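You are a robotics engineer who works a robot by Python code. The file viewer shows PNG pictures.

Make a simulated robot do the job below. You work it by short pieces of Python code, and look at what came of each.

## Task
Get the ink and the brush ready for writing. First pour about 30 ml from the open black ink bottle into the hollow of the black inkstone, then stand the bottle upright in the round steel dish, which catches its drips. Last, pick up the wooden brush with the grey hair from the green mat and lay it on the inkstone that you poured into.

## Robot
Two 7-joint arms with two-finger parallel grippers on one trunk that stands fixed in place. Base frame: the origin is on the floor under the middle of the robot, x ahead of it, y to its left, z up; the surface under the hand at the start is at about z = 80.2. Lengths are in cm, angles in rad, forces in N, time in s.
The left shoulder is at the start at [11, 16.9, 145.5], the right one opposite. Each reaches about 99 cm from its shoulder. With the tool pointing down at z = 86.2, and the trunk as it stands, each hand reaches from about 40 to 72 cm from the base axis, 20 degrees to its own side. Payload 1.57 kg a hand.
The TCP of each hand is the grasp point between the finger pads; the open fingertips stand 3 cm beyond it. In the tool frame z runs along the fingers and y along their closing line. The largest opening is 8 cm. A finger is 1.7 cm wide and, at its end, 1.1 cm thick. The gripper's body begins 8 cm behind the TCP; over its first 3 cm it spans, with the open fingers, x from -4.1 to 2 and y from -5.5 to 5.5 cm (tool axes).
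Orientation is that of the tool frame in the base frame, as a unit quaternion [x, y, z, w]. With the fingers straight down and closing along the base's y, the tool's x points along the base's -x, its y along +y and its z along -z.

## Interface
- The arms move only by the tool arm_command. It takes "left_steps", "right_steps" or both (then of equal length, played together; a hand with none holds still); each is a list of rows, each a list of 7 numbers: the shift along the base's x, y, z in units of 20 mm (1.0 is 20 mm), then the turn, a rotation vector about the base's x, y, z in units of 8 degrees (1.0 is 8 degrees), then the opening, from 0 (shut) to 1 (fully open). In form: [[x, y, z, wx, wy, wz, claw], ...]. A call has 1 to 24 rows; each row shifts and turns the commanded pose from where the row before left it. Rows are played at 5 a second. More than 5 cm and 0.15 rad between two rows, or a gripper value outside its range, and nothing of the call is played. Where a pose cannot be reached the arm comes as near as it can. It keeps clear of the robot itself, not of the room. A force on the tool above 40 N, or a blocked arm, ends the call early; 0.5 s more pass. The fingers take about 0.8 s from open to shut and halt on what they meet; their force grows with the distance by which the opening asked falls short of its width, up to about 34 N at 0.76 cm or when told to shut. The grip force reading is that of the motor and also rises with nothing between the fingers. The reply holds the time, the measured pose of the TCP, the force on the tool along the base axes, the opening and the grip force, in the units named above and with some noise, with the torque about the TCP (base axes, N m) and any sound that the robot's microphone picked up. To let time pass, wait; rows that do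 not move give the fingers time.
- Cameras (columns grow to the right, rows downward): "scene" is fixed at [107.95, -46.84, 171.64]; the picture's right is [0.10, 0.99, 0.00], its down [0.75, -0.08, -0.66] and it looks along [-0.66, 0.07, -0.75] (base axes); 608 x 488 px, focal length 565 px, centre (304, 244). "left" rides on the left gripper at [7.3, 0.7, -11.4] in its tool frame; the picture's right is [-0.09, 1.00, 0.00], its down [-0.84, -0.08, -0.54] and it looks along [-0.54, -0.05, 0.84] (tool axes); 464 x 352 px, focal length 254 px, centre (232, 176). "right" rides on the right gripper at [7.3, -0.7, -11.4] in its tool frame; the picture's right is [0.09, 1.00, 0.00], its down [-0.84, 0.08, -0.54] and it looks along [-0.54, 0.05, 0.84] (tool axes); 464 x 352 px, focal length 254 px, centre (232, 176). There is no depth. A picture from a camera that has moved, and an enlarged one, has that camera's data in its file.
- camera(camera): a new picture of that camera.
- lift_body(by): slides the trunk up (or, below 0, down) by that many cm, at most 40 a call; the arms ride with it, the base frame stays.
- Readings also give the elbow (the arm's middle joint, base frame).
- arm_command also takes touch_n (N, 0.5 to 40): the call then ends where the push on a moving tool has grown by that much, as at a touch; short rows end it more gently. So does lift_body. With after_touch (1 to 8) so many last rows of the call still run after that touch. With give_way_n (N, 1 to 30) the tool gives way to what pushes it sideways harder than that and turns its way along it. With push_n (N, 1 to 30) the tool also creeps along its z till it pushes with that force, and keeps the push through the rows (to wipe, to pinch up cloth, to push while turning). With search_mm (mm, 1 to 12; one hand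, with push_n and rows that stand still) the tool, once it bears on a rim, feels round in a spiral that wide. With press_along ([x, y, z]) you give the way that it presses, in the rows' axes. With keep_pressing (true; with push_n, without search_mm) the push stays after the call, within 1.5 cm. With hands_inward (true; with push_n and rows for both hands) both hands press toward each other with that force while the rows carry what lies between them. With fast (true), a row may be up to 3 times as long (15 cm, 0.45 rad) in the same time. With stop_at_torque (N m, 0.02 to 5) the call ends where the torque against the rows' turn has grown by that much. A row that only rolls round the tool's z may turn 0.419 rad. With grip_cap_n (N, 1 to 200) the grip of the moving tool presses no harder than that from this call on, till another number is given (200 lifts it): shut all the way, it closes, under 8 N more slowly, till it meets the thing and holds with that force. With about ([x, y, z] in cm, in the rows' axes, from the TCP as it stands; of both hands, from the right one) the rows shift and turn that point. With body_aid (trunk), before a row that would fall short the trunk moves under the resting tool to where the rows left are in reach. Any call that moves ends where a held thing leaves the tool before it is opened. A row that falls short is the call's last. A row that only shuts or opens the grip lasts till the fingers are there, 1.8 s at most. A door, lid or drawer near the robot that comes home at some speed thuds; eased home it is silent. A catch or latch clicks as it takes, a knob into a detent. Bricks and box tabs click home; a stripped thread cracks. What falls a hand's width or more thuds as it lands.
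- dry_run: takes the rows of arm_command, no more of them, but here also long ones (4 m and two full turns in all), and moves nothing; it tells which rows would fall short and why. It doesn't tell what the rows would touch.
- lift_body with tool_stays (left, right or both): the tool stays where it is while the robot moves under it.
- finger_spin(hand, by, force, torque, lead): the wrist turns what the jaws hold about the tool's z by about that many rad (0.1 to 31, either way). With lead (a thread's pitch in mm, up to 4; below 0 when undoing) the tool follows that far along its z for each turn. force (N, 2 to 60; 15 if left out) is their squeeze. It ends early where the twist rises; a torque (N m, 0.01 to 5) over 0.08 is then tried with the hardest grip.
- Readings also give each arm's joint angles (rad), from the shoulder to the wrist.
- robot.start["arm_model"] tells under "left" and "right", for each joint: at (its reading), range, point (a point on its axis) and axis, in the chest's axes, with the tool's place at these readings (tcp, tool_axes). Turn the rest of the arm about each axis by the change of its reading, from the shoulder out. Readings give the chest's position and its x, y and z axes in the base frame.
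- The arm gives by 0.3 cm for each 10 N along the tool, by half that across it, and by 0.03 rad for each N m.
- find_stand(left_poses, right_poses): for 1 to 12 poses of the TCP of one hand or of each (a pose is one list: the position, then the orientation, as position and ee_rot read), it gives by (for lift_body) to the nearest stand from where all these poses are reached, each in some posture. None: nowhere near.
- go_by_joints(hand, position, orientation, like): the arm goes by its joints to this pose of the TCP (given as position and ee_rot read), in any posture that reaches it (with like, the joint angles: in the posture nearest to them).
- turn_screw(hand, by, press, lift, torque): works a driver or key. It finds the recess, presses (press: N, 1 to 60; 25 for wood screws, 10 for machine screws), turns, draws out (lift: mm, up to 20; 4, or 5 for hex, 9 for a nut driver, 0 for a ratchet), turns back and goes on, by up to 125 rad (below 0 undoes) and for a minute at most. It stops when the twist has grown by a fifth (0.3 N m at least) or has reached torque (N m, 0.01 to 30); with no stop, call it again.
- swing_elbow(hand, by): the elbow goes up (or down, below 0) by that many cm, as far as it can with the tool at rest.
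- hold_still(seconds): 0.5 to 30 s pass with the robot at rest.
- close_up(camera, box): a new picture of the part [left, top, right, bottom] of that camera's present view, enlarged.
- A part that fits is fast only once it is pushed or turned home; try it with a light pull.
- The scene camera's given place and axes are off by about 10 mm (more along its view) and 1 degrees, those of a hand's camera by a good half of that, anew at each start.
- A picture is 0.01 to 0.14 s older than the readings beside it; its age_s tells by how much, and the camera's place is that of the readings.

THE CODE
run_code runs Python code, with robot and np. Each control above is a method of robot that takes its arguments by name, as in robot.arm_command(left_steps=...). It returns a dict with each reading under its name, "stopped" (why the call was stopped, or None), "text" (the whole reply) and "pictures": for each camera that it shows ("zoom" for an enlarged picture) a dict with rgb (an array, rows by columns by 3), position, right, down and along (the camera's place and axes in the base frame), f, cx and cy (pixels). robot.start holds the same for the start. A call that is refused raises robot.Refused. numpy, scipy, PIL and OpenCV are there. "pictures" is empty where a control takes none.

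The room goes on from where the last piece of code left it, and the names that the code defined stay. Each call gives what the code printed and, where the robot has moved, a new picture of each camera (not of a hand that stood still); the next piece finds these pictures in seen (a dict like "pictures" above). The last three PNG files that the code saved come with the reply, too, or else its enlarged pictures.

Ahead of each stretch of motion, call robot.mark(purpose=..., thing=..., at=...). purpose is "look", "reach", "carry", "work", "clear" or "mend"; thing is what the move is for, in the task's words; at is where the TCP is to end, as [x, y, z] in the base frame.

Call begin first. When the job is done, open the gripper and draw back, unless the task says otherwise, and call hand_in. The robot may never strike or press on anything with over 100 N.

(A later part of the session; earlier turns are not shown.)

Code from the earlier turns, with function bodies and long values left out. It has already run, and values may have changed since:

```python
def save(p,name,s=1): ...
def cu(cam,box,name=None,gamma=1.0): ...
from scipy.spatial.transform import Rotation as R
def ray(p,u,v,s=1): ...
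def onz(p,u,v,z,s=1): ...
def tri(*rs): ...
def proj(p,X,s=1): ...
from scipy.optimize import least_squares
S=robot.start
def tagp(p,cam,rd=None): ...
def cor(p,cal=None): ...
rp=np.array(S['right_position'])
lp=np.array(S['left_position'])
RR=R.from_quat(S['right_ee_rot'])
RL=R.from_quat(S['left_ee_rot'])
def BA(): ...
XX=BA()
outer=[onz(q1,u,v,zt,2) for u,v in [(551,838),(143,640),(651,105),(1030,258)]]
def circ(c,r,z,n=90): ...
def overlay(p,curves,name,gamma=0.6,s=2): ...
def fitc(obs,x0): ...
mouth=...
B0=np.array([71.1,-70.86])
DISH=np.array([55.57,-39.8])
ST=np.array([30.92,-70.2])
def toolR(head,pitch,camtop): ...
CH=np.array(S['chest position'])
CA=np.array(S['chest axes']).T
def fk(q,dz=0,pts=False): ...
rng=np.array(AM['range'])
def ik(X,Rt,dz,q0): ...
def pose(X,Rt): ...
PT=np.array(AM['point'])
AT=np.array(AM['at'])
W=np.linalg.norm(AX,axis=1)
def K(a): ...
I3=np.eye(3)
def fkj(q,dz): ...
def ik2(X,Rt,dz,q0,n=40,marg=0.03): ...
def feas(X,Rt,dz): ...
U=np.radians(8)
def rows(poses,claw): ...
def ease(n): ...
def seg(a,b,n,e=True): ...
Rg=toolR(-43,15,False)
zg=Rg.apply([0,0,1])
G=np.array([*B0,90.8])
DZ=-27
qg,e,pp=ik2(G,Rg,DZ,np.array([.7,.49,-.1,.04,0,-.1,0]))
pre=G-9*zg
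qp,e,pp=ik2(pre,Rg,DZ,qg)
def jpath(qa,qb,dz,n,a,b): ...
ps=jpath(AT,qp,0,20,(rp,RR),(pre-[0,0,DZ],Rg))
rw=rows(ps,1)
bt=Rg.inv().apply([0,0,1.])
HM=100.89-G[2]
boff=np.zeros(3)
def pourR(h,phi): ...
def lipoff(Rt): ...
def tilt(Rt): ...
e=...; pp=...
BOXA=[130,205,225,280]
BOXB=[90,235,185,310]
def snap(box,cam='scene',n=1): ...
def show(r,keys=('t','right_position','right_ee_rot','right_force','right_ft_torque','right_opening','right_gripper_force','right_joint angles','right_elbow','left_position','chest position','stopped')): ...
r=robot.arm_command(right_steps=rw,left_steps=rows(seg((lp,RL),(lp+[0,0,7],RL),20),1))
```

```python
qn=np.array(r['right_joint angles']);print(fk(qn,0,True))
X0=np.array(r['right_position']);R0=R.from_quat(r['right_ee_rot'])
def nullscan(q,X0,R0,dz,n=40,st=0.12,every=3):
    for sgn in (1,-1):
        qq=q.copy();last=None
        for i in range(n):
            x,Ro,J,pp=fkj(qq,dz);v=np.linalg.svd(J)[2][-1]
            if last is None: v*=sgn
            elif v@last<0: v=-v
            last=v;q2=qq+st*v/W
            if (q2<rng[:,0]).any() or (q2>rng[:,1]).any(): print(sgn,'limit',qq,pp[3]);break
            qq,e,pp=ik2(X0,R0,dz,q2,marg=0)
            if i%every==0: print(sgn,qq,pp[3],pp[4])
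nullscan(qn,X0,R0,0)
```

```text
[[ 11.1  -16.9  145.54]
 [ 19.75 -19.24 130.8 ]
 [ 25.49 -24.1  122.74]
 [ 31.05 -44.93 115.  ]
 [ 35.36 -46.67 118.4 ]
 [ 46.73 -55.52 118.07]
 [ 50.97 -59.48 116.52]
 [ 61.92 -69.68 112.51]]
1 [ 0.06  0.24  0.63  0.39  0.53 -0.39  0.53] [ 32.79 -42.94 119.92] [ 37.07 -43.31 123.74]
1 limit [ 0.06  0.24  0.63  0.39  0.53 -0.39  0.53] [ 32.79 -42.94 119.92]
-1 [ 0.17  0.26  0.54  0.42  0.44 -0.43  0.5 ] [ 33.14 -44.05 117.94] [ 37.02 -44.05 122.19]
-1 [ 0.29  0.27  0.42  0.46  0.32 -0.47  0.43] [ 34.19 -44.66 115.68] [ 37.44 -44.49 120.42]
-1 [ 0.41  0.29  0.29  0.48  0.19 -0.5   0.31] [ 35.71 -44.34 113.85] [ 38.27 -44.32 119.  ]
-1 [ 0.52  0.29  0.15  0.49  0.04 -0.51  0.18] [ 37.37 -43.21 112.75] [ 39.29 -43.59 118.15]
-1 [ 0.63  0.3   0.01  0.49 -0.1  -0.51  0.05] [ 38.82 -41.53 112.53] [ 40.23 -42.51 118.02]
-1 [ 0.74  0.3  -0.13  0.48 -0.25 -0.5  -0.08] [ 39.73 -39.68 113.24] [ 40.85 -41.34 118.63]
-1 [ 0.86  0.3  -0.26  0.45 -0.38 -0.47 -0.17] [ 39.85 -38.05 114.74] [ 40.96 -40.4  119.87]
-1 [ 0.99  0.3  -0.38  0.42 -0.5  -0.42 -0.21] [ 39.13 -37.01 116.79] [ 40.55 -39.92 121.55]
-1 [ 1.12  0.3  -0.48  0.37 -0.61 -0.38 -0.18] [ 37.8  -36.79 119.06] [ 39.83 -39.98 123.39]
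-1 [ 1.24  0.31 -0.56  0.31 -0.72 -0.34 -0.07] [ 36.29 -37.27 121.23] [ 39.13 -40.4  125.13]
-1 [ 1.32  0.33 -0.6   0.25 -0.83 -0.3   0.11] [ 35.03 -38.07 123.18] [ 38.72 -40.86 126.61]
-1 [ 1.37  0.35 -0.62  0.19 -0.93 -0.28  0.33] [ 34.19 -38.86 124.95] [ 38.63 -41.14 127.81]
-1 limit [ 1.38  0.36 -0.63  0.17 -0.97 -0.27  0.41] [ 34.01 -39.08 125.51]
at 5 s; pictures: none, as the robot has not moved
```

```python
def Rx(a): c,s=np.cos(a),np.sin(a);return np.array([[1,0,0],[0,c,-s],[0,s,c]])
def Ry(a): c,s=np.cos(a),np.sin(a);return np.array([[c,0,s],[0,1,0],[-s,0,c]])
def Rz(a): c,s=np.cos(a),np.sin(a);return np.array([[c,-s,0],[s,c,0],[0,0,1]])
ZA={};ZT={}
for side in ('right','left'):
    M=S['arm_model'][side];Rm=np.eye(3);za=[]
    for i in range(7):
        a=np.array(M['axis'][i]);za.append(Rm@a/np.linalg.norm(a));Rm=Rm@R.from_rotvec(-a*M['at'][i]).as_matrix()
    ZA[side]=np.round(za);ZT[side]=np.round(Rm@np.array(M['tool_axes']).T);print(side,np.array(za),Rm@np.array(M['tool_axes']).T)
NH=[1,3,2,4,1,3,1]
def chain(q,par,side):
    x0,L1,d2,L2,d3,L3,d4,L4,L5,d6,L6=par
    Ls=[0,L1,L2,L3,L4,L5,L6];ds=[0,d2,d3,d4,0,d6,0]
    p=np.array(S['arm_model'][side]['point'][0]);Rm=np.eye(3);H=[];AXS=[]
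    for i in range(7):
        p=p-Rm[:,2]*Ls[i]
        if i==1: p=p+Rm[:,0]*x0
        k=K(ZA[side][i]);Ri=I3+np.sin(q[i])*k+(1-np.cos(q[i]))*k@k
        AXS.append(Rm@ZA[side][i]);h=[]
        for j in range(NH[i]):
            if j: p=p-Rm[:,2]*ds[i]
            h.append(p);Rm=Rm@Ri
        H.append(np.array(h))
    return p-Rm[:,2]*15.5,Rm@ZT[side],H,np.array(AXS)
r1=r
def res(par):
    o=[]
    for side in ('right','left'):
        M=S['arm_model'][side];X,Ro,H,_=chain(M['at'],par,side)
        o+=list((np.array([h.mean(0) for h in H])-M['point']).ravel())+list(X-M['tcp'])
        X,Ro,H,_=chain(r1[side+'_joint angles'],par,side)
        o+=list(CH+CA@X-r1[side+'_position'])
    return np.array(o)
so=least_squares(res,[0,8,5,6,5,8,5,4,6,4,4]);PAR=so.x;print(PAR,np.abs(so.fun).max())
X,Ro,H,_=chain(qn,PAR,'right');print(CH+CA@X,(R.from_matrix(CA@Ro)*R0.inv()).magnitude());print(np.vstack(H)@CA.T+CH)
```

```text
right [[ 0. -0. -1.]
 [-0. -1.  0.]
 [-1.  0. -0.]
 [-0. -1.  0.]
 [ 0. -0. -1.]
 [ 0. -1.  0.]
 [ 0. -0. -1.]] [[-1.  0.  0.]
 [ 0.  1. -0.]
 [-0. -0. -1.]]
left [[-0.  0.  1.]
 [ 0. -1.  0.]
 [ 1.  0.  0.]
 [ 0. -1.  0.]
 [-0.  0.  1.]
 [ 0. -1.  0.]
 [-0.  0.  1.]] [[-1. -0.  0.]
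 [-0.  1. -0.]
 [-0. -0. -1.]]
[ 9.79 16.19 -1.59  6.34  6.68 17.07  2.4   4.11  5.59  5.92  4.17] 3.498083646067357
[ 63.44 -67.16 118.86] 0.004651869758172697
[[ 11.1  -16.9  145.54]
 [ 20.5  -19.44 129.32]
 [ 20.15 -19.35 130.87]
 [ 19.46 -19.16 132.3 ]
 [ 23.4  -20.23 127.45]
 [ 26.26 -24.22 122.91]
 [ 28.61 -39.4  115.48]
 [ 29.55 -41.57 115.05]
 [ 30.98 -43.49 115.29]
 [ 32.71 -44.91 116.18]
 [ 35.79 -46.16 118.59]
 [ 39.98 -47.87 121.87]
 [ 44.82 -50.68 123.81]
 [ 49.56 -54.21 124.01]
 [ 52.5  -56.95 122.92]]
at 5 s; pictures: none, as the robot has not moved
```

```python
MULT=[1,3,2,4,1,3,1]
def chain(q,par,side,NH):
    off=par[:12].reshape(6,2);ch={1:par[12:14],2:par[14:16],3:par[16:18],5:par[18:20]}
    p=np.array(S['arm_model'][side]['point'][0]);Rm=np.eye(3);H=[];AXS=[]
    for i in range(7):
        if i: p=p+Rm[:,0]*off[i-1,0]-Rm[:,2]*off[i-1,1]
        a=q[i]*MULT[i]/NH[i]
        k=K(ZA[side][i]);Ri=I3+np.sin(a)*k+(1-np.cos(a))*k@k
        AXS.append(Rm@ZA[side][i]);h=[]
        for j in range(NH[i]):
            if j: p=p+(Rm[:,0]*ch[i][0]-Rm[:,2]*ch[i][1])/(NH[i]-1)
            h.append(p);Rm=Rm@Ri
        H.append(np.array(h))
    return p-Rm[:,2]*15.5,Rm@ZT[side],H,np.array(AXS)
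DATA=[r1]
def pick(h,mode): return {'mean':h.mean(0),'first':h[0],'last':h[-1]}[mode]
def res(par,NH,mode):
    o=[]
    for side in ('right','left'):
        M=S['arm_model'][side];X,Ro,H,_=chain(M['at'],par,side,NH)
        o+=list((np.array([pick(h,mode) for h in H])-M['point']).ravel())+list(X-M['tcp'])
        for rr in DATA:
            X,Ro,H,_=chain(rr[side+'_joint angles'],par,side,NH)
            c=np.array(rr['chest position']);ca=np.array(rr['chest axes']).T
            o+=list(c+ca@X-rr[side+'_position'])+list(c+ca@pick(H[3],mode)-rr[side+'_elbow'])
    return np.r_[o,0.02*par[0::2]]
x0=np.array([0,8,0,6,0,8,0,4,0,6,0,4,0,10,0,5,0,10,0,8.])
for NH_ in ([1,3,2,4,1,3,1],[1,2,2,2,1,2,1],[1,6,4,8,1,6,1]):
  for mode in ('mean','first','last'):
    so=least_squares(res,x0,args=(NH_,mode));print(NH_,mode,so.x,round(np.abs(so.fun).max(),2))
```

```text
[1, 3, 2, 4, 1, 3, 1] mean [  2.94  18.71  -2.74   0.5   -5.11  18.75  -8.91  -1.06 -29.91  -6.75 -11.6   30.4   13.71   2.19  -3.93   6.46  20.33  10.22  56.08 -11.57] 2.2
[1, 3, 2, 4, 1, 3, 1] first [  8.45  15.57  -5.21   9.41   2.09  26.16  12.53  13.46  -9.43  11.04  -5.    22.45   4.44  -3.42   2.09  -1.64 -14.39  -4.15  17.8   -4.34] 3.19
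[1, 3, 2, 4, 1, 3, 1] last [ 0.16  8.12  0.01  5.77  0.36  6.    0.01  5.75  0.07  6.13  0.11  6.01 -0.36 11.66  0.01  5.77 -0.22 16.98 -0.63 11.22] 0.23
[1, 2, 2, 2, 1, 2, 1] mean [  3.84  18.15  -1.78   0.85  -3.81  19.29  -6.92  -0.46 -26.25  -7.98  -8.41  29.85  10.88   2.72  -2.79   6.45  16.47   9.1   49.85  -9.58] 2.2
[1, 2, 2, 2, 1, 2, 1] first [  8.45  15.58  -5.27   9.03   2.09  26.16  11.44  14.47  -9.44  11.04  -3.69  23.01   4.58  -3.1    2.09  -1.64 -13.47  -5.36  16.56  -5.49] 3.19
[1, 2, 2, 2, 1, 2, 1] last [-0.28  8.81  0.01  5.77 -0.9   6.92  0.    5.75  0.73  6.75  0.11  6.    0.46 11.05  0.01  5.78  1.22 16.27 -1.46 10.81] 0.22
[1, 6, 4, 8, 1, 6, 1] mean [  1.71  19.45  -4.18  -0.38  -5.82  18.03 -10.33  -1.14 -33.75  -4.93 -15.04  30.76  17.35   1.29  -5.     7.83  22.98  10.32  62.45 -13.94] 2.2
[1, 6, 4, 8, 1, 6, 1] first [  8.45  15.55  -5.09   9.8    2.1   26.18  13.17  12.84  -9.42  11.04  -6.25  21.67   4.22  -3.73   2.1   -1.72 -14.92  -3.41  18.89  -2.94] 3.19
[1, 6, 4, 8, 1, 6, 1] last [ 0.88  7.61  0.01  5.77  0.97  5.63  0.02  5.75 -0.69  5.6   0.11  6.01 -1.3  11.94  0.01  5.95 -0.91 17.24  0.29 11.49] 0.22
at 5 s; pictures: none, as the robot has not moved
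```

```python
NH=[1,3,2,4,1,3,1]
def mk(v): return np.array([0,v[0],0,v[1],0,v[1],0,v[1],0,v[2],0,v[3],0,2*v[1],0,v[1],0,3*v[1],0,2*v[1]])
so=least_squares(lambda v:res(mk(v),NH,'last'),[8,5.75,5.75,6]);print(so.x,np.abs(so.fun).max());V=so.x
LS=[0,V[0],V[1],V[1],V[1],V[2],V[3]];ZR=ZA['right'];KZ=[K(a) for a in ZR];KZ2=[k@k for k in KZ]
JI=np.repeat(np.arange(7),NH);JM=(JI[:,None]==np.arange(7)[None,:])/W
def fkj(q,dz):
    p=CH+[0,0,dz]+CA@PT[0];Rm=CA.copy();H=[];A=[]
    for i in range(7):
        p=p-Rm[:,2]*LS[i];Ri=I3+np.sin(q[i])*KZ[i]+(1-np.cos(q[i]))*KZ2[i];a=Rm@ZR[i]
        for j in range(NH[i]):
            if j: p=p-Rm[:,2]*V[1]
            H.append(p);A.append(a);Rm=Rm@Ri
    X=p-Rm[:,2]*15.5;H=np.array(H);A=np.array(A)
    J=np.r_[np.cross(A,X-H).T,20*A.T]@JM
    return X,Rm@ZT['right'],J,H
def fk(q,dz=0): return fkj(q,dz)[:2]
print(fkj(qn,-27)[0]);print(fkj(qn,-27)[3])
q,e,H=ik2(G,Rg,-27,qn);print(q,e);print(H)
def low(H): return H[np.argmin(H[:-1,2])]
for dz in (-15,-18,-20,-22,-24):
    q,e,H=ik2(G,Rg,dz,qn);print(dz,q,round(e,2),low(H))
    ps=seg((X0,R0),(G-[0,0,dz],Rg),10)
    print(robot.dry_run(right_steps=rows(ps,1))['text'])
```

```text
[8.39 5.77 5.51 6.04] 0.24541979050877671
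[ 64.51 -64.46  93.29]
[[ 11.1  -16.9  118.54]
 [ 11.07 -16.89 110.15]
 [ 12.35 -17.23 104.54]
 [ 14.84 -17.91  99.38]
 [ 18.43 -18.88  94.96]
 [ 20.9  -22.32  91.05]
 [ 21.69 -27.45  88.54]
 [ 23.95 -32.66  87.51]
 [ 27.37 -37.26  88.09]
 [ 31.51 -40.66  90.22]
 [ 35.84 -42.42  93.6 ]
 [ 39.98 -44.1   96.84]
 [ 44.69 -46.84  98.73]
 [ 49.31 -50.28  98.93]
 [ 53.57 -54.25  97.34]]
[ 0.32  0.37  0.3   0.17  0.32 -0.19 -0.06] 0.00100488446930752
[[ 11.1  -16.9  118.54]
 [ 11.07 -16.89 110.15]
 [ 13.06 -17.54 104.78]
 [ 16.78 -18.77 100.54]
 [ 21.71 -20.39  98.03]
 [ 25.9  -23.54  95.63]
 [ 28.99 -27.94  93.54]
 [ 32.44 -32.42  92.37]
 [ 36.14 -36.83  92.16]
 [ 40.   -41.05  92.9 ]
 [ 43.9  -44.96  94.58]
 [ 47.63 -48.69  96.18]
 [ 51.73 -52.7   96.81]
 [ 55.89 -56.67  96.37]
 [ 60.15 -60.65  94.81]]
-15 [ 0.51  0.36  0.14  0.09  0.26 -0.06 -0.13] 0.0 [ 55.89 -56.67  96.38]
every row is in reach
-18 [ 0.43  0.36  0.2   0.12  0.28 -0.1  -0.1 ] 0.01 [ 55.89 -56.66  96.38]
every row is in reach
-20 [ 0.4   0.36  0.23  0.14  0.29 -0.12 -0.08] 0.01 [ 39.62 -40.83  96.31]
every row is in reach
-22 [ 0.37  0.36  0.25  0.15  0.3  -0.14 -0.07] 0.0 [ 35.72 -36.67  95.18]
every row is in reach
-24 [ 0.35  0.36  0.27  0.16  0.31 -0.16 -0.07] 0.0 [ 35.85 -36.72  93.9 ]
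every row is in reach
at 5 s; pictures: scene
```

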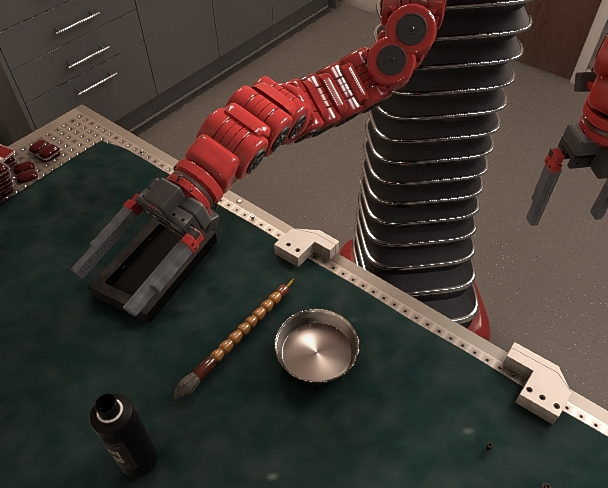

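```python
def track(ps,q,dz):
    worst=0;lo=np.array([0,0,999.])
    for p_,r_ in ps:
        q,e,H=ik2(np.array(p_),r_,dz,q);worst=max(worst,e)
        if low(H)[2]<lo[2]: lo=low(H)
    return q,round(worst,2),lo
BH=XX['handle end'];BT=XX['brush tip'];print('brush',BH,BT,np.linalg.norm(BH-BT),np.degrees(np.arctan2(*(BT-BH)[1::-1])))
for dz in (0,-4,-7,-10,-13):
    d=np.array([0,0,dz]);print('dz',dz)
    Rp=pourR(-50,80);Xp=np.array([*ST,89.])-lipoff(Rp)
    Rd=toolR(-30,15,False)
    way=[(X0+d,R0),(pre,Rg),(G,Rg),(G+[0,0,8],Rg),(np.array([30,-74,98.]),pourR(-50,0)),(Xp,Rp),(np.array([30,-74,98.]),pourR(-50,0)),(np.array([*DISH,99.]),Rd),(np.array([*DISH,92.]),Rd),(np.array([*DISH,92.])-8*Rd.apply([0,0,1]),Rd)]
    q=qn
    for a,b,nm in zip(way[:-1],way[1:],'pre G lift over pour up dishup dish back'.split()):
        q,e,lo=track(seg(a,b,10,False),q,dz);print('  ',nm,q,e,lo)
    print(robot.dry_run(right_steps=rows(way,1))['text'])
```

```text
brush [ 39.9  -43.83  81.28] [ 61.59 -65.41  81.55] 30.602485756032998 -44.868457558896644
dz 0
   pre [ 0.56  0.22  0.09  0.17 -0.51 -0.02  0.67] 0.02 [ 49.52 -50.76  98.72]
   G [ 0.61  0.31  0.07  0.08 -2.83 -0.02  2.79] 6.38 [ 51.53 -52.38  98.14]
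   lift [ 0.72  0.38 -0.    0.01 -2.83 -0.04  2.82] 6.38 [ 54.47 -53.3  101.53]
   over [ 1.29  0.08  0.2   0.39 -1.99  0.21  2.38] 1.33 [ 10.97 -37.65 101.53]
   pour [ 1.54  0.16  0.07  0.2  -1.53  0.24  0.04] 0.02 [ 11.34 -62.29  93.66]
   up [ 1.26  0.08  0.23  0.38 -1.96  0.2   2.39] 0.02 [ 11.34 -62.29  93.66]
   dishup [ 0.81 -0.11 -0.61  0.51 -2.83  0.25  1.59] 1.12 [ 14.81 -23.35  98.96]
   dish [ 1.01 -0.12 -0.5   0.45 -2.64  0.22  1.52] 1.12 [ 37.55 -29.4   97.58]
   back [ 0.74 -0.18 -0.55  0.55 -2.63  0.25  1.55] 0.0 [ 37.55 -29.4   97.58]
right hand would fall short: row 2, 3, 5 (row 2: the arm can't take that pose from this posture; short by 5.4 cm and 0.0 rad; another posture of the arm reaches the last pose; with body_aid the robot looks for a place from which the rows are in reach)
dz -4
   pre [ 0.28  0.2   0.28  0.2   0.01 -0.07  0.46] 0.01 [ 49.53 -50.75  98.71]
   G [ 0.7   0.34  0.02  0.05  0.07  0.03 -0.07] 3.29 [ 53.33 -54.3   97.32]
   lift [ 0.63  0.38  0.06  0.04  0.07  0.   -0.01] 3.29 [ 53.96 -54.88  98.48]
   over [ 1.28  0.08  0.26  0.42  1.09 -0.23 -0.53] 0.02 [ 12.78 -39.07  99.44]
   pour [ 1.43  0.14  0.14  0.26  1.55 -0.24 -2.81] 0.02 [ 11.35 -62.28  93.67]
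   up [ 1.24  0.08  0.29  0.42  1.13 -0.22 -0.51] 0.02 [ 11.35 -62.28  93.67]
   dishup [ 0.41 -0.06  0.06  0.59 -0.13 -0.29  0.23] 0.02 [ 13.08 -19.68  96.3 ]
   dish [ 0.4  -0.07  0.03  0.52 -0.22 -0.19  0.28] 0.02 [ 17.09 -20.64  94.12]
   back [ 0.37 -0.16  0.01  0.6  -0.26 -0.21  0.28] 0.02 [ 17.09 -20.64  94.12]
right hand would fall short: row 2, 3 (row 2: the arm can't take that pose from this posture; short by 3.1 cm and 0.0 rad; another posture of the arm reaches the last pose; with body_aid the robot looks for a place from which the rows are in reach)
dz -7
   pre [ 0.26  0.19  0.32  0.23  0.11 -0.11  0.42] 0.01 [ 49.53 -50.75  98.71]
   G [ 0.7   0.37  0.02  0.01  0.09  0.05 -0.08] 1.72 [ 54.61 -55.48  96.85]
   lift [ 0.58  0.36  0.09  0.11  0.1  -0.06 -0.01] 1.72 [ 54.81 -55.77  97.44]
   over [ 1.25  0.08  0.33  0.44  1.09 -0.23 -0.37] 0.02 [  9.63 -34.77  98.14]
   pour [ 1.35  0.13  0.21  0.29  1.53 -0.23 -2.62] 0.02 [ 11.35 -62.28  93.67]
   up [ 1.21  0.08  0.37  0.43  1.13 -0.22 -0.35] 0.02 [ 11.35 -62.28  93.67]
   dishup [ 0.42 -0.05  0.21  0.62 -0.05 -0.34  0.47] 0.02 [ 12.46 -24.38  94.87]
   dish [ 0.34 -0.07  0.18  0.55 -0.22 -0.25  0.57] 0.02 [ 16.29 -24.56  92.79]
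   back [ 0.4  -0.16  0.18  0.63 -0.25 -0.28  0.56] 0.01 [ 16.29 -24.56  92.79]
right hand would fall short: row 2 (row 2: the arm can't take that pose from this posture; short by 1.6 cm and 0.0 rad; another posture of the arm reaches the last pose; with body_aid the robot looks for a place from which the rows are in reach)
dz -10
   pre [ 0.25  0.19  0.35  0.26  0.18 -0.15  0.41] 0.01 [ 31.12 -37.57  97.84]
   G [ 0.72  0.42 -0.   -0.04  0.12  0.07 -0.11] 0.23 [ 55.74 -56.55  96.51]
   lift [ 0.54  0.35  0.12  0.14  0.13 -0.11 -0.01] 0.23 [ 55.74 -56.55  96.51]
   over [ 1.26  0.09  0.37  0.46  1.08 -0.25 -0.25] 0.01 [  8.98 -35.8   96.49]
   pour [ 1.31  0.13  0.26  0.32  1.49 -0.23 -2.45] 0.01 [  5.74 -40.6   93.39]
   up [ 1.23  0.09  0.4   0.45  1.12 -0.24 -0.23] 0.01 [  5.74 -40.6   93.39]
   dishup [ 0.42 -0.04 -0.01  0.64 -0.12 -0.38  0.06] 0.36 [ 15.23 -19.63  91.06]
   dish [ 0.42 -0.06 -0.01  0.58 -0.14 -0.27  0.1 ] 0.02 [ 18.84 -20.13  89.95]
   back [ 0.35 -0.15 -0.05  0.64 -0.23 -0.25  0.1 ] 1.44 [ 18.84 -20.13  89.95]
right hand would fall short: row 7, 9 (row 7: joint 4 at its end (1 is at the shoulder); short by 11.8 cm and 0.087 rad; the last pose is in reach with the trunk moved by 5.0 cm; with body_aid the robot looks for a place from which the rows are in reach)
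dz -13
   pre [ 0.25  0.19  0.38  0.29  0.23 -0.18  0.4 ] 0.01 [ 26.58 -34.42  96.22]
   G [ 0.58  0.37  0.09  0.07  0.24 -0.02 -0.16] 0.01 [ 26.58 -34.42  96.22]
   lift [ 0.41  0.36  0.22  0.15  0.26 -0.13 -0.06] 0.02 [ 55.89 -56.67  96.38]
   over [ 1.15  0.09  0.55  0.45  1.25 -0.21 -0.07] 0.02 [ 12.82 -38.5   97.43]
   pour [ 1.23  0.12  0.36  0.33  1.55 -0.22 -2.3 ] 0.02 [  4.43 -40.98  92.42]
   up [ 1.12  0.09  0.58  0.45  1.28 -0.2  -0.07] 0.02 [  4.43 -40.98  92.42]
   dishup [ 0.39 -0.02 -0.08  0.64 -0.18 -0.38 -0.05] 1.87 [ 16.48 -20.45  88.36]
   dish [ 0.42 -0.05 -0.06  0.61 -0.13 -0.32 -0.02] 1.48 [ 15.28 -16.72  87.6 ]
   back [ 0.32 -0.14 -0.06  0.64 -0.28 -0.24  0.13] 3.15 [ 13.34 -15.97  87.33]
right hand would fall short: row 7, 8, 9 (row 7: joint 4 at its end (1 is at the shoulder); short by 19.8 cm and 0.157 rad; the last pose is in reach with the trunk moved by 10.0 cm; with body_aid the robot looks for a place from which the rows are in reach)
at 5 s; pictures: scene
```

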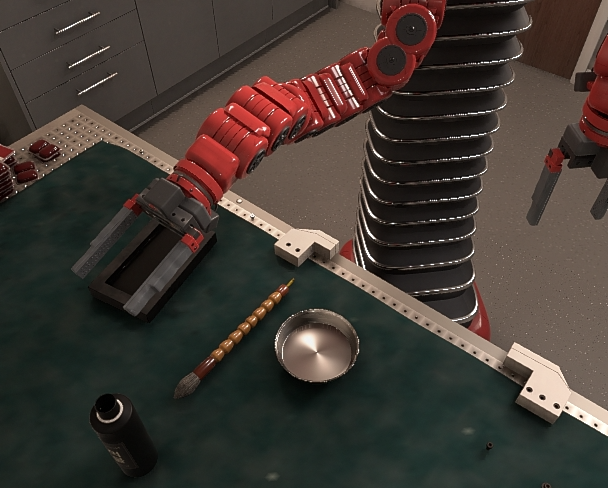

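```python
def cur(r): return (np.array(r['right_position']),R.from_quat(r['right_ee_rot']))
robot.mark(purpose='reach',thing='open black ink bottle',at=[float(a) for a in G])
r=robot.lift_body(by=-13);show(r)
def bez(a,ctrl,b,n,e=True):
    from math import comb
    Pn=np.array([a[0],*ctrl,b[0]],float);k=len(Pn)-1;rv=(b[1]*a[1].inv()).as_rotvec()
    return [(sum(comb(k,i)*s**i*(1-s)**(k-i)*Pn[i] for i in range(k+1)),R.from_rotvec(rv*s)*a[1]) for s in (ease(n) if e else np.linspace(0,1,n+1))]
pre=G-7*zg
r=robot.arm_command(right_steps=rows(bez(cur(r),[G-9*zg+[0,0,1]],(pre,Rg),10),1));show(r)
pr=tagp(robot.camera(camera='right')['pictures']['right'],'right',r)
cs=[circ(mouth,mouth[3],mouth[2])]+[circ(B0,2.95,z) for z in (97.9,94,90.8,87,84)]
overlay(pr,cs,'a.png',0.7)
ps_=snap([40,300,240,470]);X,Rt=cur(r)
overlay(ps_,[np.array([X+Rt.apply([sx*.85,sy*4.11,z]) for sx in(-1,1) for sy in (-1,1) for z in np.linspace(-6,3,19)])]+cs[:2],'b.png')
```

```text
{'t': 7.6, 'right_position': [64.61, -64.71, 107.16], 'right_ee_rot': [0.293, 0.737, -0.223, 0.566], 'right_force': [-0.1, -0.1, 0.0], 'right_ft_torque': [0.01, 0.0, -0.01], 'right_opening': 8.02, 'right_gripper_force': 0.1, 'right_joint angles': [0.244, 0.232, 0.499, 0.358, 0.468, -0.312, 0.372], 'right_elbow': [31.38, -40.89, 104.39], 'left_position': [58.83, -6.44, 106.08], 'chest position': [0.29, -0.07, 124.06], 'stopped': None}
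{'t': 10.0, 'right_position': [66.1, -66.22, 92.61], 'right_ee_rot': [0.288, 0.739, -0.224, 0.567], 'right_force': [0.0, 0.1, 0.2], 'right_ft_torque': [0.02, 0.0, -0.03], 'right_opening': 8.02, 'right_gripper_force': 0.1, 'right_joint angles': [0.159, 0.213, 0.41, 0.229, 0.34, -0.138, 0.298], 'right_elbow': [32.71, -38.39, 97.47], 'left_position': [58.88, -6.46, 106.03], 'chest position': [0.33, -0.08, 124.05], 'stopped': None}
at 10 s; pictures: scene, right, left, a.png, b.png
```

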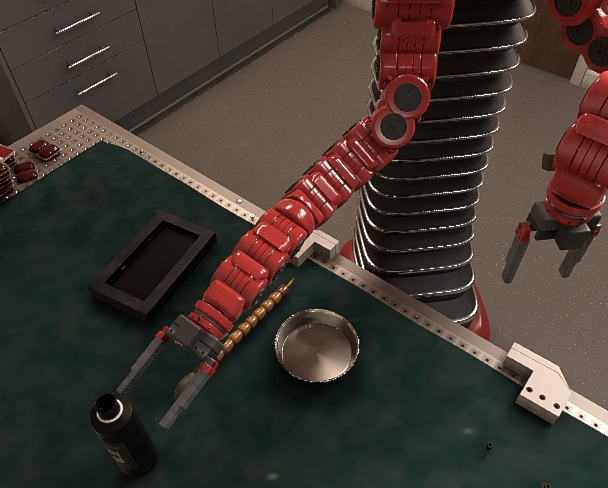

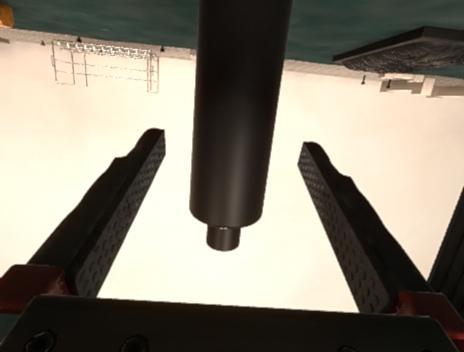

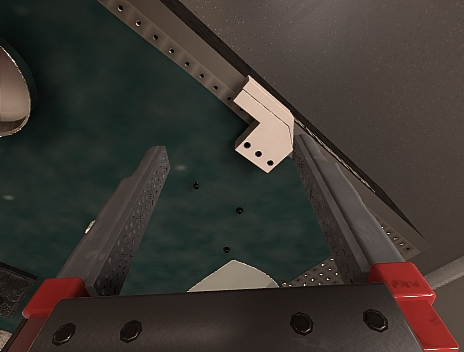

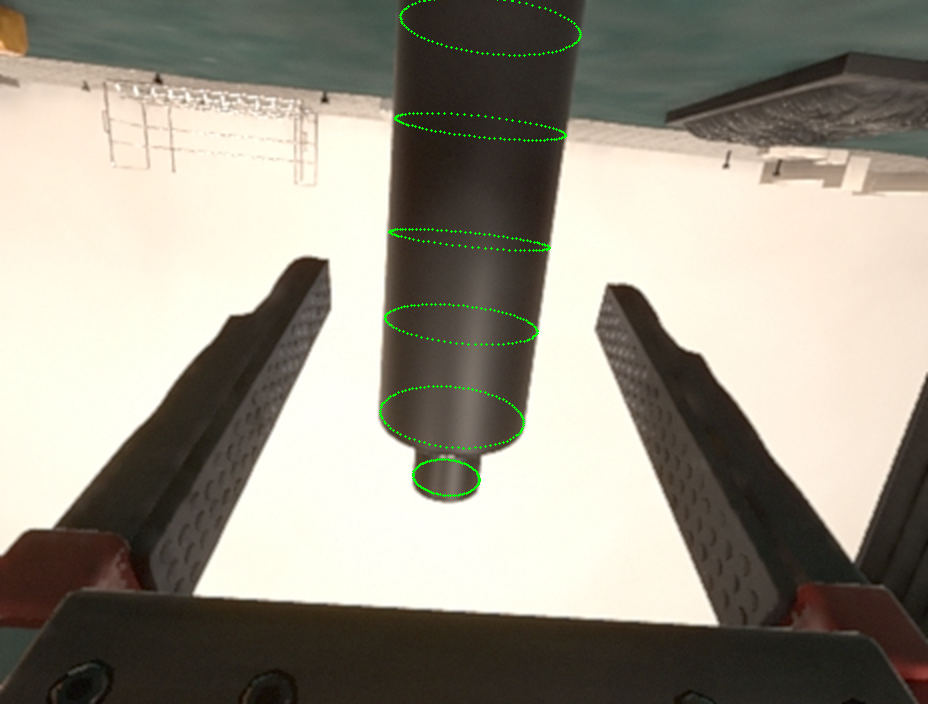

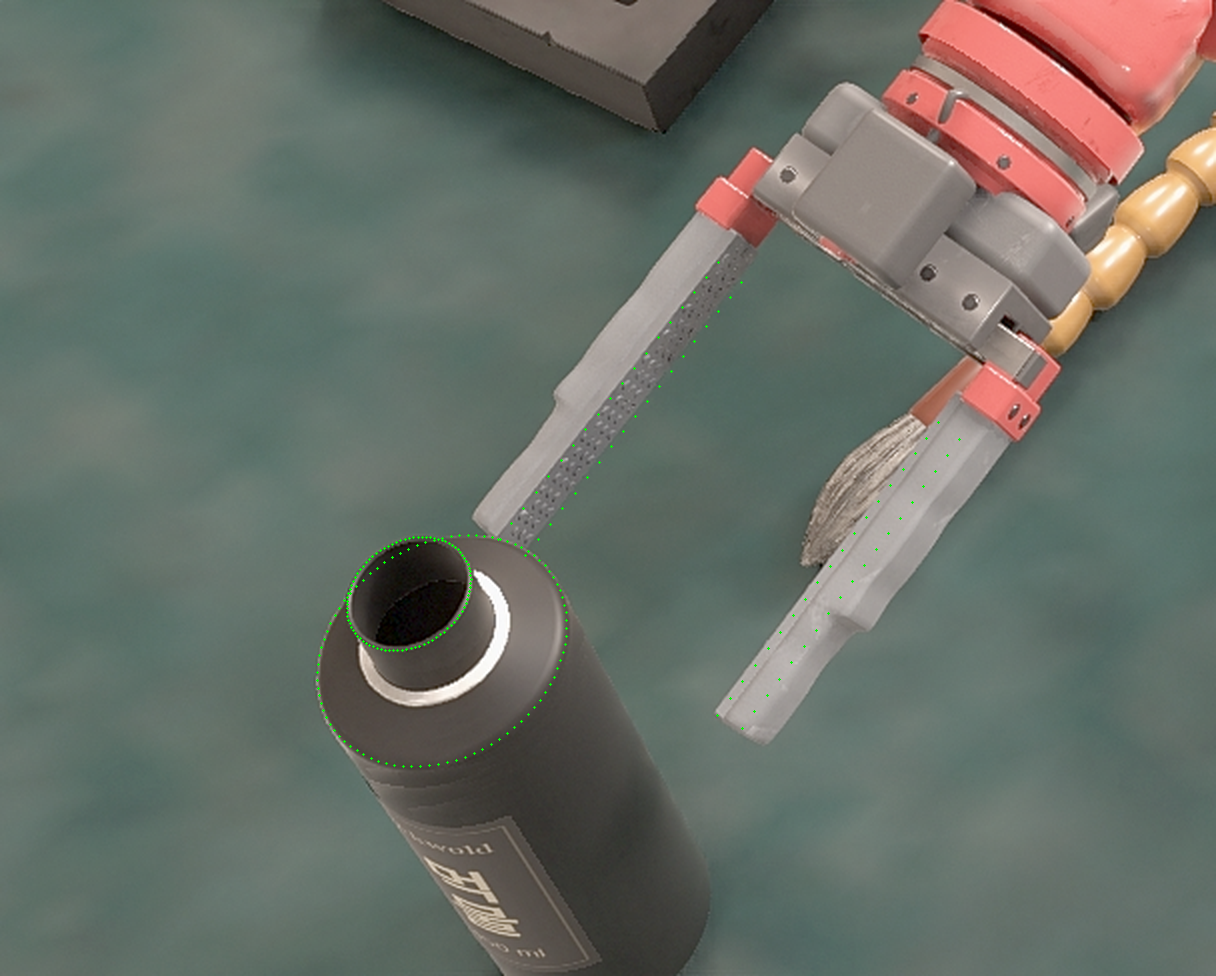

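```python
c=robot.camera(camera='right');print(c['text'])
for i in range(3):
    h=robot.hold_still(seconds=2);print(h['text'] if i==0 else (h['right_force'],h['right_ft_torque'],h['left_force']))
```

```text
taken
t: 12.0
left_position: [58.88, -6.46, 106.03]
left_ee_rot: [0.0, 1.0, 0.001, -0.001]
left_force: [0.5, -0.3, 0.2]
left_mean force: [0.05, 0.06, 0.03]
left_ft_torque: [-0.03, 0.01, -0.03]
left_opening: 8.0
left_gripper_force: 0.0
left_joint angles: [0.461, 0.641, -0.567, 0.093, 0.363, -0.689, 0.827]
left_elbow: [45.49, 7.86, 128.07]
right_position: [66.12, -66.2, 92.63]
right_ee_rot: [0.287, 0.739, -0.223, 0.567]
right_force: [-0.5, -0.5, 0.3]
right_mean force: [-0.01, -0.08, 0.3]
right_ft_torque: [-0.04, -0.01, 0.01]
right_opening: 8.02
right_gripper_force: 0.1
right_joint angles: [0.157, 0.213, 0.41, 0.229, 0.339, -0.138, 0.3]
right_elbow: [32.89, -38.2, 97.43]
trunk travel left (down, up): [-63.9, 25.1]
chest position: [0.32, -0.07, 124.05]
chest axes: [[1.0, 0.0, -0.0029], [0.0, 1.0, 0.0011], [0.0029, -0.0011, 1.0]]
([0.0, 0.3, 0.3], [-0.02, -0.03, 0.0], [0.2, 1.2, -0.4])
([-1.2, 0.1, 0.3], [-0.02, -0.02, 0.02], [0.1, 0.3, -0.4])
at 16 s; pictures: scene
```

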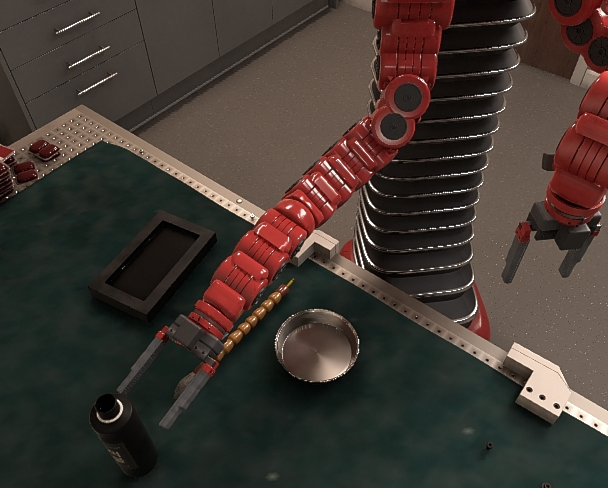

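```python
print(h['right_mean force'],h['left_mean force'])
LOG=[]
def weigh(s,tag=''):
    h=robot.hold_still(seconds=s);LOG.append((h['t'],s,tag,h['right_mean force'],h['left_mean force']));print(LOG[-1]);return h
for i in range(2): h=weigh(4,'tare')
```

```text
[-0.11, -0.01, 0.02] [0.22, 0.14, -0.13]
(20.0, 4, 'tare', [0.03, -0.14, 0.01], [-0.05, 0.07, 0.0])
(24.0, 4, 'tare', [-0.08, -0.08, 0.06], [0.08, -0.01, -0.19])
at 24 s; pictures: scene
```

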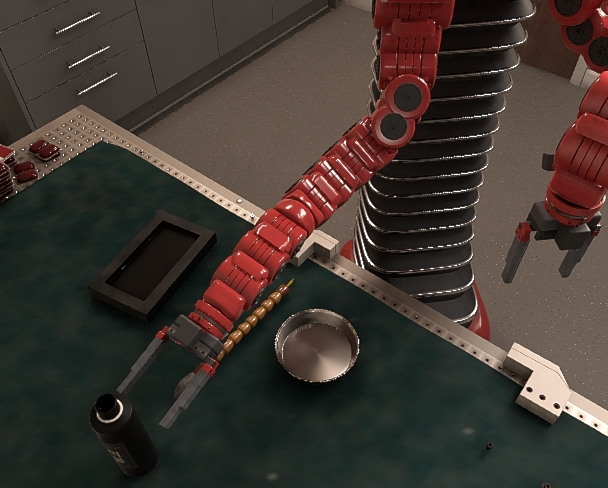

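```python
robot.mark(purpose='reach',thing='open black ink bottle',at=[float(a) for a in G])
r=robot.arm_command(right_steps=rows(seg(cur(h),(G,Rg),8),1));show(r)
if np.linalg.norm(cur(r)[0]-G)<0.6 and r['stopped'] is None:
    r=robot.arm_command(right_steps=[[0,0,0,0,0,0,0]],grip_cap_n=26);show(r)
rg=r
ps_=snap([65,380,195,488]);overlay(ps_,cs[:2],'b.png')
```

```text
{'t': 26.0, 'right_position': [71.33, -71.04, 90.86], 'right_ee_rot': [0.292, 0.738, -0.222, 0.567], 'right_force': [-0.5, -0.2, 0.0], 'right_ft_torque': [0.0, -0.02, -0.01], 'right_opening': 8.02, 'right_gripper_force': 0.0, 'right_joint angles': [0.559, 0.37, 0.106, 0.063, 0.339, -0.021, -0.243], 'right_elbow': [39.96, -41.14, 101.51], 'left_position': [58.88, -6.45, 106.03], 'chest position': [0.4, -0.16, 124.22], 'stopped': None}
{'t': 27.3, 'right_position': [71.29, -71.06, 90.82], 'right_ee_rot': [0.291, 0.739, -0.221, 0.565], 'right_force': [0.1, 0.2, -0.3], 'right_ft_torque': [0.04, 0.06, -0.02], 'right_opening': 5.91, 'right_gripper_force': 23.1, 'right_joint angles': [0.562, 0.37, 0.105, 0.063, 0.337, -0.023, -0.243], 'right_elbow': [39.71, -41.21, 101.5], 'left_position': [58.86, -6.44, 106.04], 'chest position': [0.38, -0.13, 124.22], 'stopped': None}
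at 27 s; pictures: scene, right, b.png
```

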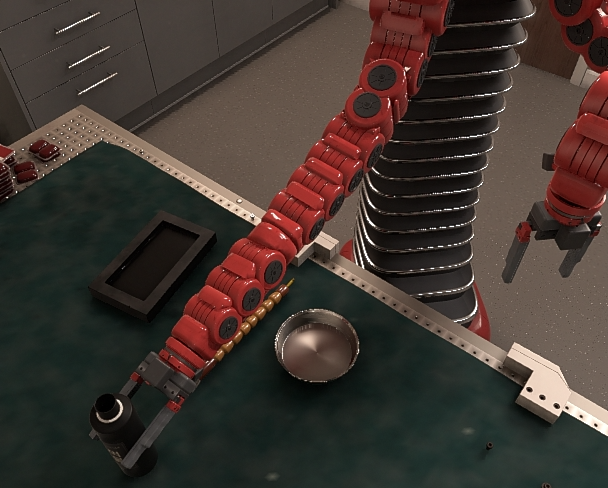

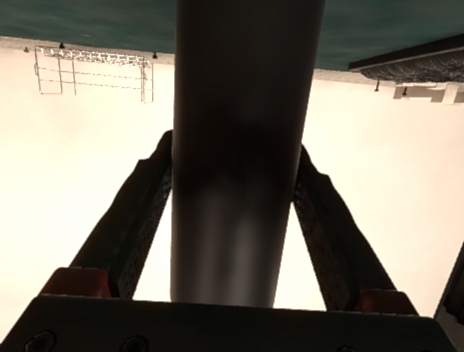

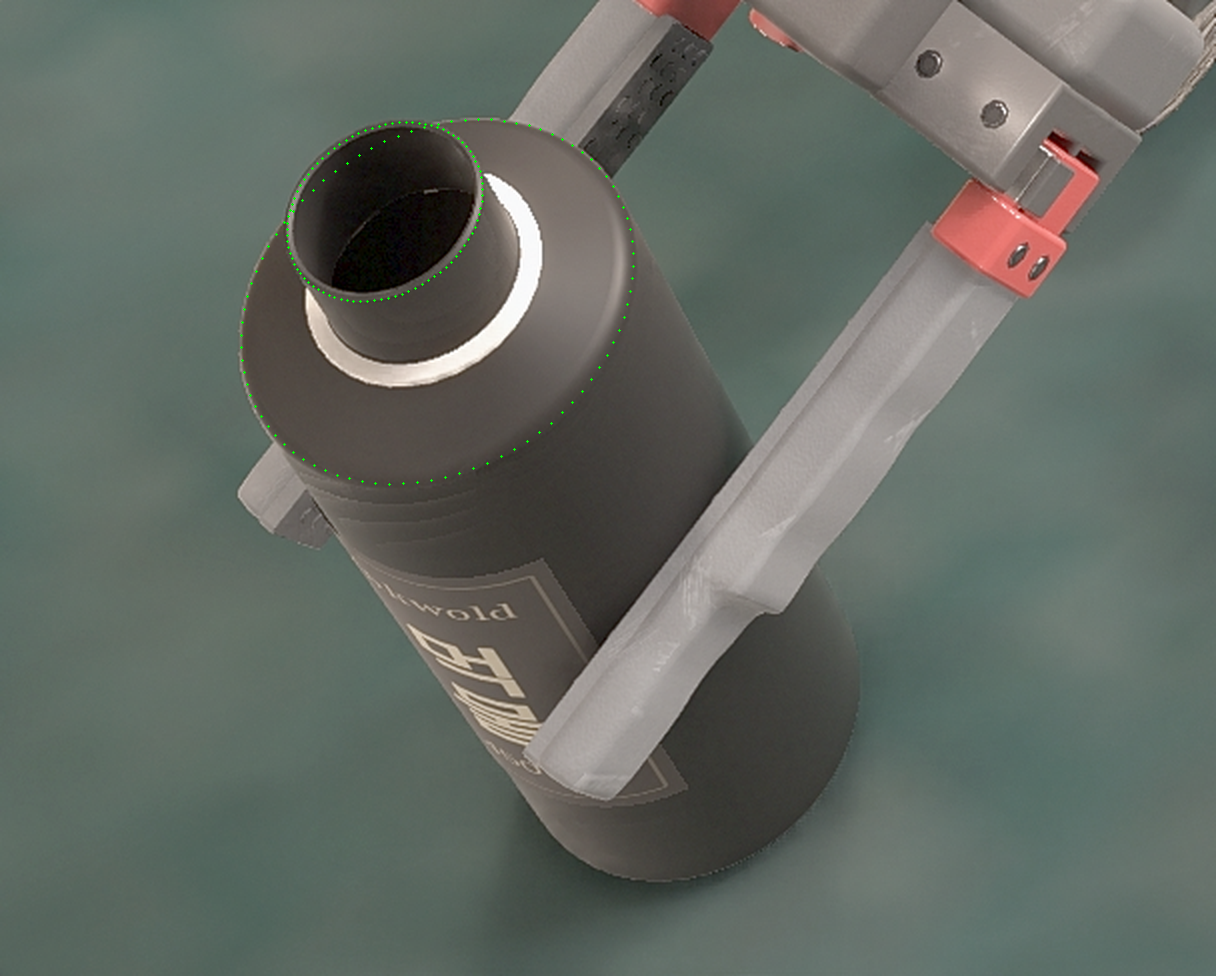

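```python
Xg,Rgm=cur(rg);bt=Rgm.inv().apply([0,0,1.]);boff=Rgm.inv().apply(np.array([*B0,Xg[2]])-Xg);HM=100.95-Xg[2];HB=Xg[2]-80.3
robot.mark(purpose='carry',thing='open black ink bottle',at=[25.0,-78.5,94.0])
r=robot.lift_body(by=9);show(r)
h=weigh(15,'full')
```

```text
{'t': 29.1, 'right_position': [71.21, -70.98, 99.65], 'right_ee_rot': [0.291, 0.739, -0.221, 0.565], 'right_force': [0.4, 0.0, -2.9], 'right_ft_torque': [-0.02, 0.0, -0.02], 'right_opening': 5.91, 'right_gripper_force': 23.0, 'right_joint angles': [0.545, 0.367, 0.117, 0.072, 0.316, -0.031, -0.209], 'right_elbow': [39.71, -41.05, 110.2], 'left_position': [58.87, -6.54, 115.0], 'chest position': [0.57, -0.16, 132.98], 'stopped': None}
(44.1, 15, 'full', [-0.03, -0.07, -3.02], [0.02, -0.12, 0.07])
at 44 s; pictures: scene, right, left
```

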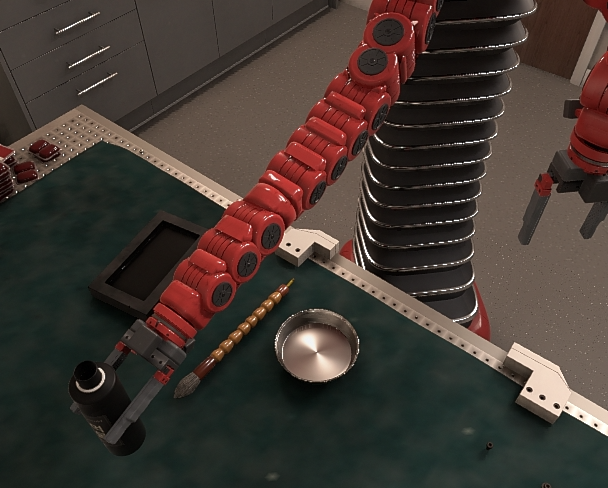

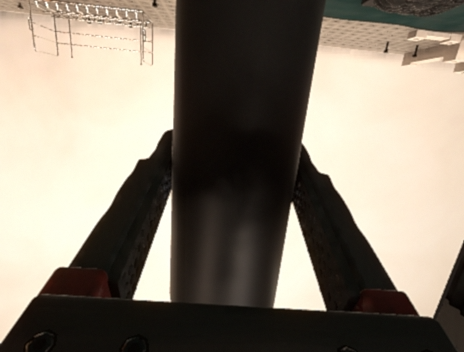

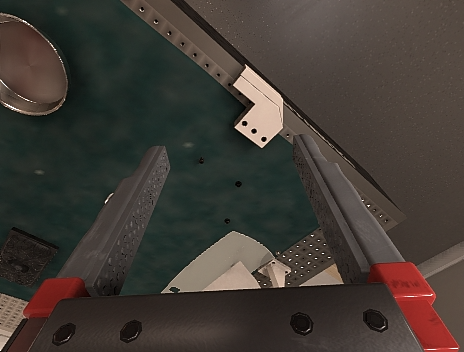

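```python
def prof(z,rb=2.85): return np.interp(z,[0.15,17.45,18.35,20.65],[rb,rb,1.33,1.33])
def vol(t,head=0,rb=2.85):
    t=np.radians(t);z=np.linspace(0.15,20.65,1000);rr=prof(z,rb)
    lev=20.65*np.cos(t)-1.33*np.sin(t)+head
    y=np.clip((lev-z*np.cos(t))/np.sin(t)/rr,-1,1)
    return np.trapezoid(rr**2*(np.arcsin(y)+np.pi/2+y*np.sqrt(1-y*y)),z)
for t in (65,70,72,74,75,76,77,78,79,80,81,82,83,84,85): print(t,round(vol(t)),round(vol(t,0.2)),round(vol(t,0.4)))
# clearance model
ou=np.array(outer)[:,:2];SC=ou.mean(0);ul=(ou[0]+ou[1]-ou[2]-ou[3]);ul/=np.linalg.norm(ul);uw=np.array([-ul[1],ul[0]]);print(SC,ul,uw)
def ground(Pn,m=0.7):
    d=Pn[:,:2]-SC;return np.where((np.abs(d@ul)<11.86+m)&(np.abs(d@uw)<7.2+m),83.4,80.3)
def box(xs,ys,zs): return np.array([[x,y,z] for x in np.linspace(*xs,4) for y in np.linspace(*ys,4) for z in np.linspace(*zs,6)])
parts={'finger':box((-.9,.9),(-4.6,4.6),(-8,3)),'body':box((-2,2),(-5.5,5.5),(-12,-7)),'blk':box((-4.1,2),(-2,2),(-12,-8)),'cam':box((4,9.5),(-3,2),(-14,-10)),'wrist':np.vstack([circ([0,0],5,z,16) for z in (-14,-18,-22)])}
def bottle_pts(X,Rt):
    b=Rt.apply(bt);e1=Rt.apply([0,1,0]);e1=e1-b*(e1@b);e1/=np.linalg.norm(e1);e2=np.cross(b,e1);c=X+Rt.apply(boff);t=np.linspace(0,2*np.pi,48)[:,None]
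    return [c+b*s+rr*(np.cos(t)*e1+np.sin(t)*e2) for s,rr in [(HM,1.43)]+[(s,2.95) for s in np.linspace(HM-3,-HB,18)]]
def clear(X,Rt):
    o={}
    for k,v in parts.items(): Pn=X+Rt.apply(v);o[k]=round(float((Pn[:,2]-ground(Pn)).min()),1)
    Pn=np.vstack(bottle_pts(X,Rt));o['bottle']=round(float((Pn[:,2]-ground(Pn)).min()),1);return o
LIP=SC-1.0*uw
for hd in (-44,-50):
  for phi,zl in ((60,94),(70,90.5),(76,88.5),(80,87.7),(84,87.5)):
    Rt=pourR(hd,phi);X=np.array([*LIP,zl])-lipoff(Rt);b=Rt.apply(bt)
    print(hd,phi,round(tilt(Rt),1),round(np.degrees(np.arctan2(b[1],b[0]))),X,clear(X,Rt))
```

```text
65 421 428 435
70 400 409 418
72 388 399 409
74 373 385 397
75 364 377 390
76 354 368 382
77 342 358 372
78 329 345 361
79 313 331 348
80 295 314 333
81 276 296 316
82 256 277 297
83 236 257 277
84 216 236 257
85 195 216 237
[ 30.95 -70.16] [ 0.83 -0.56] [0.56 0.83]
-44 60 57.8 55 [ 25.25 -78.77  89.8 ] {'finger': 2.2, 'body': 2.6, 'blk': 6.8, 'cam': 5.8, 'wrist': 8.4, 'bottle': 1.4}
-44 70 67.4 57 [ 25.18 -79.39  87.89] {'finger': 1.5, 'body': 1.5, 'blk': 5.4, 'cam': 5.2, 'wrist': 6.4, 'bottle': 0.9}
-44 76 73.1 58 [ 25.24 -79.67  86.88] {'finger': 1.3, 'body': 0.3, 'blk': 4.2, 'cam': 5.1, 'wrist': 5.3, 'bottle': 0.7}
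-44 80 76.8 59 [ 25.32 -79.81  86.74] {'finger': 1.1, 'body': 0.3, 'blk': 3.9, 'cam': 5.5, 'wrist': 4.9, 'bottle': 1.2}
-44 84 80.6 59 [ 25.43 -79.92  87.21] {'finger': 1.6, 'body': 0.5, 'blk': 4.2, 'cam': 6.6, 'wrist': 5.0, 'bottle': 1.4}
-50 60 57.8 49 [ 24.46 -78.19  89.8 ] {'finger': 2.2, 'body': 2.6, 'blk': 6.7, 'cam': 5.8, 'wrist': 8.4, 'bottle': 1.4}
-50 70 67.4 51 [ 24.33 -78.8   87.89] {'finger': 1.0, 'body': 1.1, 'blk': 4.8, 'cam': 5.2, 'wrist': 6.4, 'bottle': 0.9}
-50 76 73.1 52 [ 24.36 -79.08  86.88] {'finger': 0.7, 'body': 0.2, 'blk': 4.1, 'cam': 5.1, 'wrist': 5.4, 'bottle': 0.7}
-50 80 76.8 53 [ 24.42 -79.23  86.74] {'finger': 0.6, 'body': 0.0, 'blk': 3.9, 'cam': 5.5, 'wrist': 5.3, 'bottle': 1.2}
-50 84 80.6 53 [ 24.52 -79.35  87.21] {'finger': 1.6, 'body': 0.4, 'blk': 4.2, 'cam': 6.6, 'wrist': 5.8, 'bottle': 1.4}
at 44 s; pictures: none, as the robot has not moved
```

```python
HD=-44
from scipy.interpolate import PchipInterpolator as PI
zl=PI([35,50,60,70,76,80,84,100],[103.4,98.2,94.9,91.4,89.6,88.7,88.2,88.0])
def ppose(phi):
    Rt=pourR(HD,phi);back=np.interp(phi,[35,60,70],[2.6,0.5,0])
    return (np.array([*(LIP-back*uw),float(zl(phi))])-lipoff(Rt),Rt)
a=cur(h);b=ppose(35)
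p1=bez(a,[a[0]+[-20,-2,0],b[0]+[5,0.8,3]],b,24)
rv=(b[1]*a[1].inv()).as_rotvec()
p1=[(p,R.from_rotvec(rv*s**2)*a[1]) for (p,_),s in zip(p1,ease(24))]
p2=[ppose(35+(78-35)*s) for s in np.sin(np.linspace(0,np.pi/2,25))]
for p,Rt in (p1+p2)[::3]: print(p,round(tilt(Rt)),clear(p,Rt))
print(robot.dry_run(right_steps=rows(p1[::2]+p2[2::2],0))['text'])
print(track(p1+p2,np.array(h['right_joint angles']),-4))
```

```text
[ 71.22 -70.9   99.83] 0 {'finger': 17.9, 'body': 19.4, 'blk': 19.7, 'cam': 13.0, 'wrist': 18.4, 'bottle': 9.0}
[ 68.64 -71.17  99.82] 0 {'finger': 17.9, 'body': 19.4, 'blk': 19.7, 'cam': 13.0, 'wrist': 18.4, 'bottle': 9.0}
[ 61.81 -72.03  99.75] 1 {'finger': 17.7, 'body': 19.3, 'blk': 19.6, 'cam': 12.9, 'wrist': 18.3, 'bottle': 8.9}
[ 52.39 -73.46  99.49] 3 {'finger': 17.3, 'body': 16.3, 'blk': 19.3, 'cam': 9.7, 'wrist': 16.8, 'bottle': 8.5}
[ 42.42 -75.22  98.93] 8 {'finger': 14.4, 'body': 15.2, 'blk': 15.4, 'cam': 8.8, 'wrist': 14.4, 'bottle': 4.7}
[ 33.97 -76.86  98.07] 16 {'finger': 11.8, 'body': 13.2, 'blk': 14.4, 'cam': 8.0, 'wrist': 13.6, 'bottle': 3.7}
[ 28.35 -77.99  97.05] 24 {'finger': 10.2, 'body': 11.5, 'blk': 13.2, 'cam': 7.3, 'wrist': 12.5, 'bottle': 5.9}
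[ 25.61 -78.51  96.16] 31 {'finger': 8.9, 'body': 10.1, 'blk': 12.2, 'cam': 9.7, 'wrist': 14.7, 'bottle': 5.3}
[ 24.88 -78.64  95.78] 34 {'finger': 8.3, 'body': 9.6, 'blk': 12.8, 'cam': 9.4, 'wrist': 14.4, 'bottle': 5.1}
[ 24.79 -78.84  94.48] 39 {'finger': 7.2, 'body': 8.0, 'blk': 11.9, 'cam': 8.5, 'wrist': 13.0, 'bottle': 4.2}
[ 24.78 -79.05  92.75] 47 {'finger': 5.8, 'body': 5.9, 'blk': 10.4, 'cam': 7.5, 'wrist': 11.2, 'bottle': 3.1}
[ 24.88 -79.16  91.33] 55 {'finger': 4.5, 'body': 4.5, 'blk': 9.0, 'cam': 6.9, 'wrist': 9.9, 'bottle': 2.5}
[ 25.02 -79.27  90.04] 61 {'finger': 3.4, 'body': 3.4, 'blk': 7.9, 'cam': 6.5, 'wrist': 8.6, 'bottle': 2.1}
[ 25.15 -79.38  88.94] 67 {'finger': 2.6, 'body': 2.6, 'blk': 6.5, 'cam': 6.1, 'wrist': 7.4, 'bottle': 1.8}
[ 25.2  -79.56  88.26] 71 {'finger': 2.3, 'body': 1.8, 'blk': 5.6, 'cam': 6.1, 'wrist': 6.8, 'bottle': 1.7}
[ 25.25 -79.69  87.93] 74 {'finger': 2.3, 'body': 1.3, 'blk': 5.2, 'cam': 6.2, 'wrist': 6.3, 'bottle': 1.9}
[ 25.27 -79.74  87.82] 75 {'finger': 2.2, 'body': 1.4, 'blk': 5.0, 'cam': 6.3, 'wrist': 6.1, 'bottle': 2.0}
every row is in reach
(array([ 1.54,  0.2 ,  0.09,  0.19,  1.54, -0.29, -2.97]), np.float64(0.02), array([ 10.32, -65.29,  93.41]))
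at 44 s; pictures: scene
```

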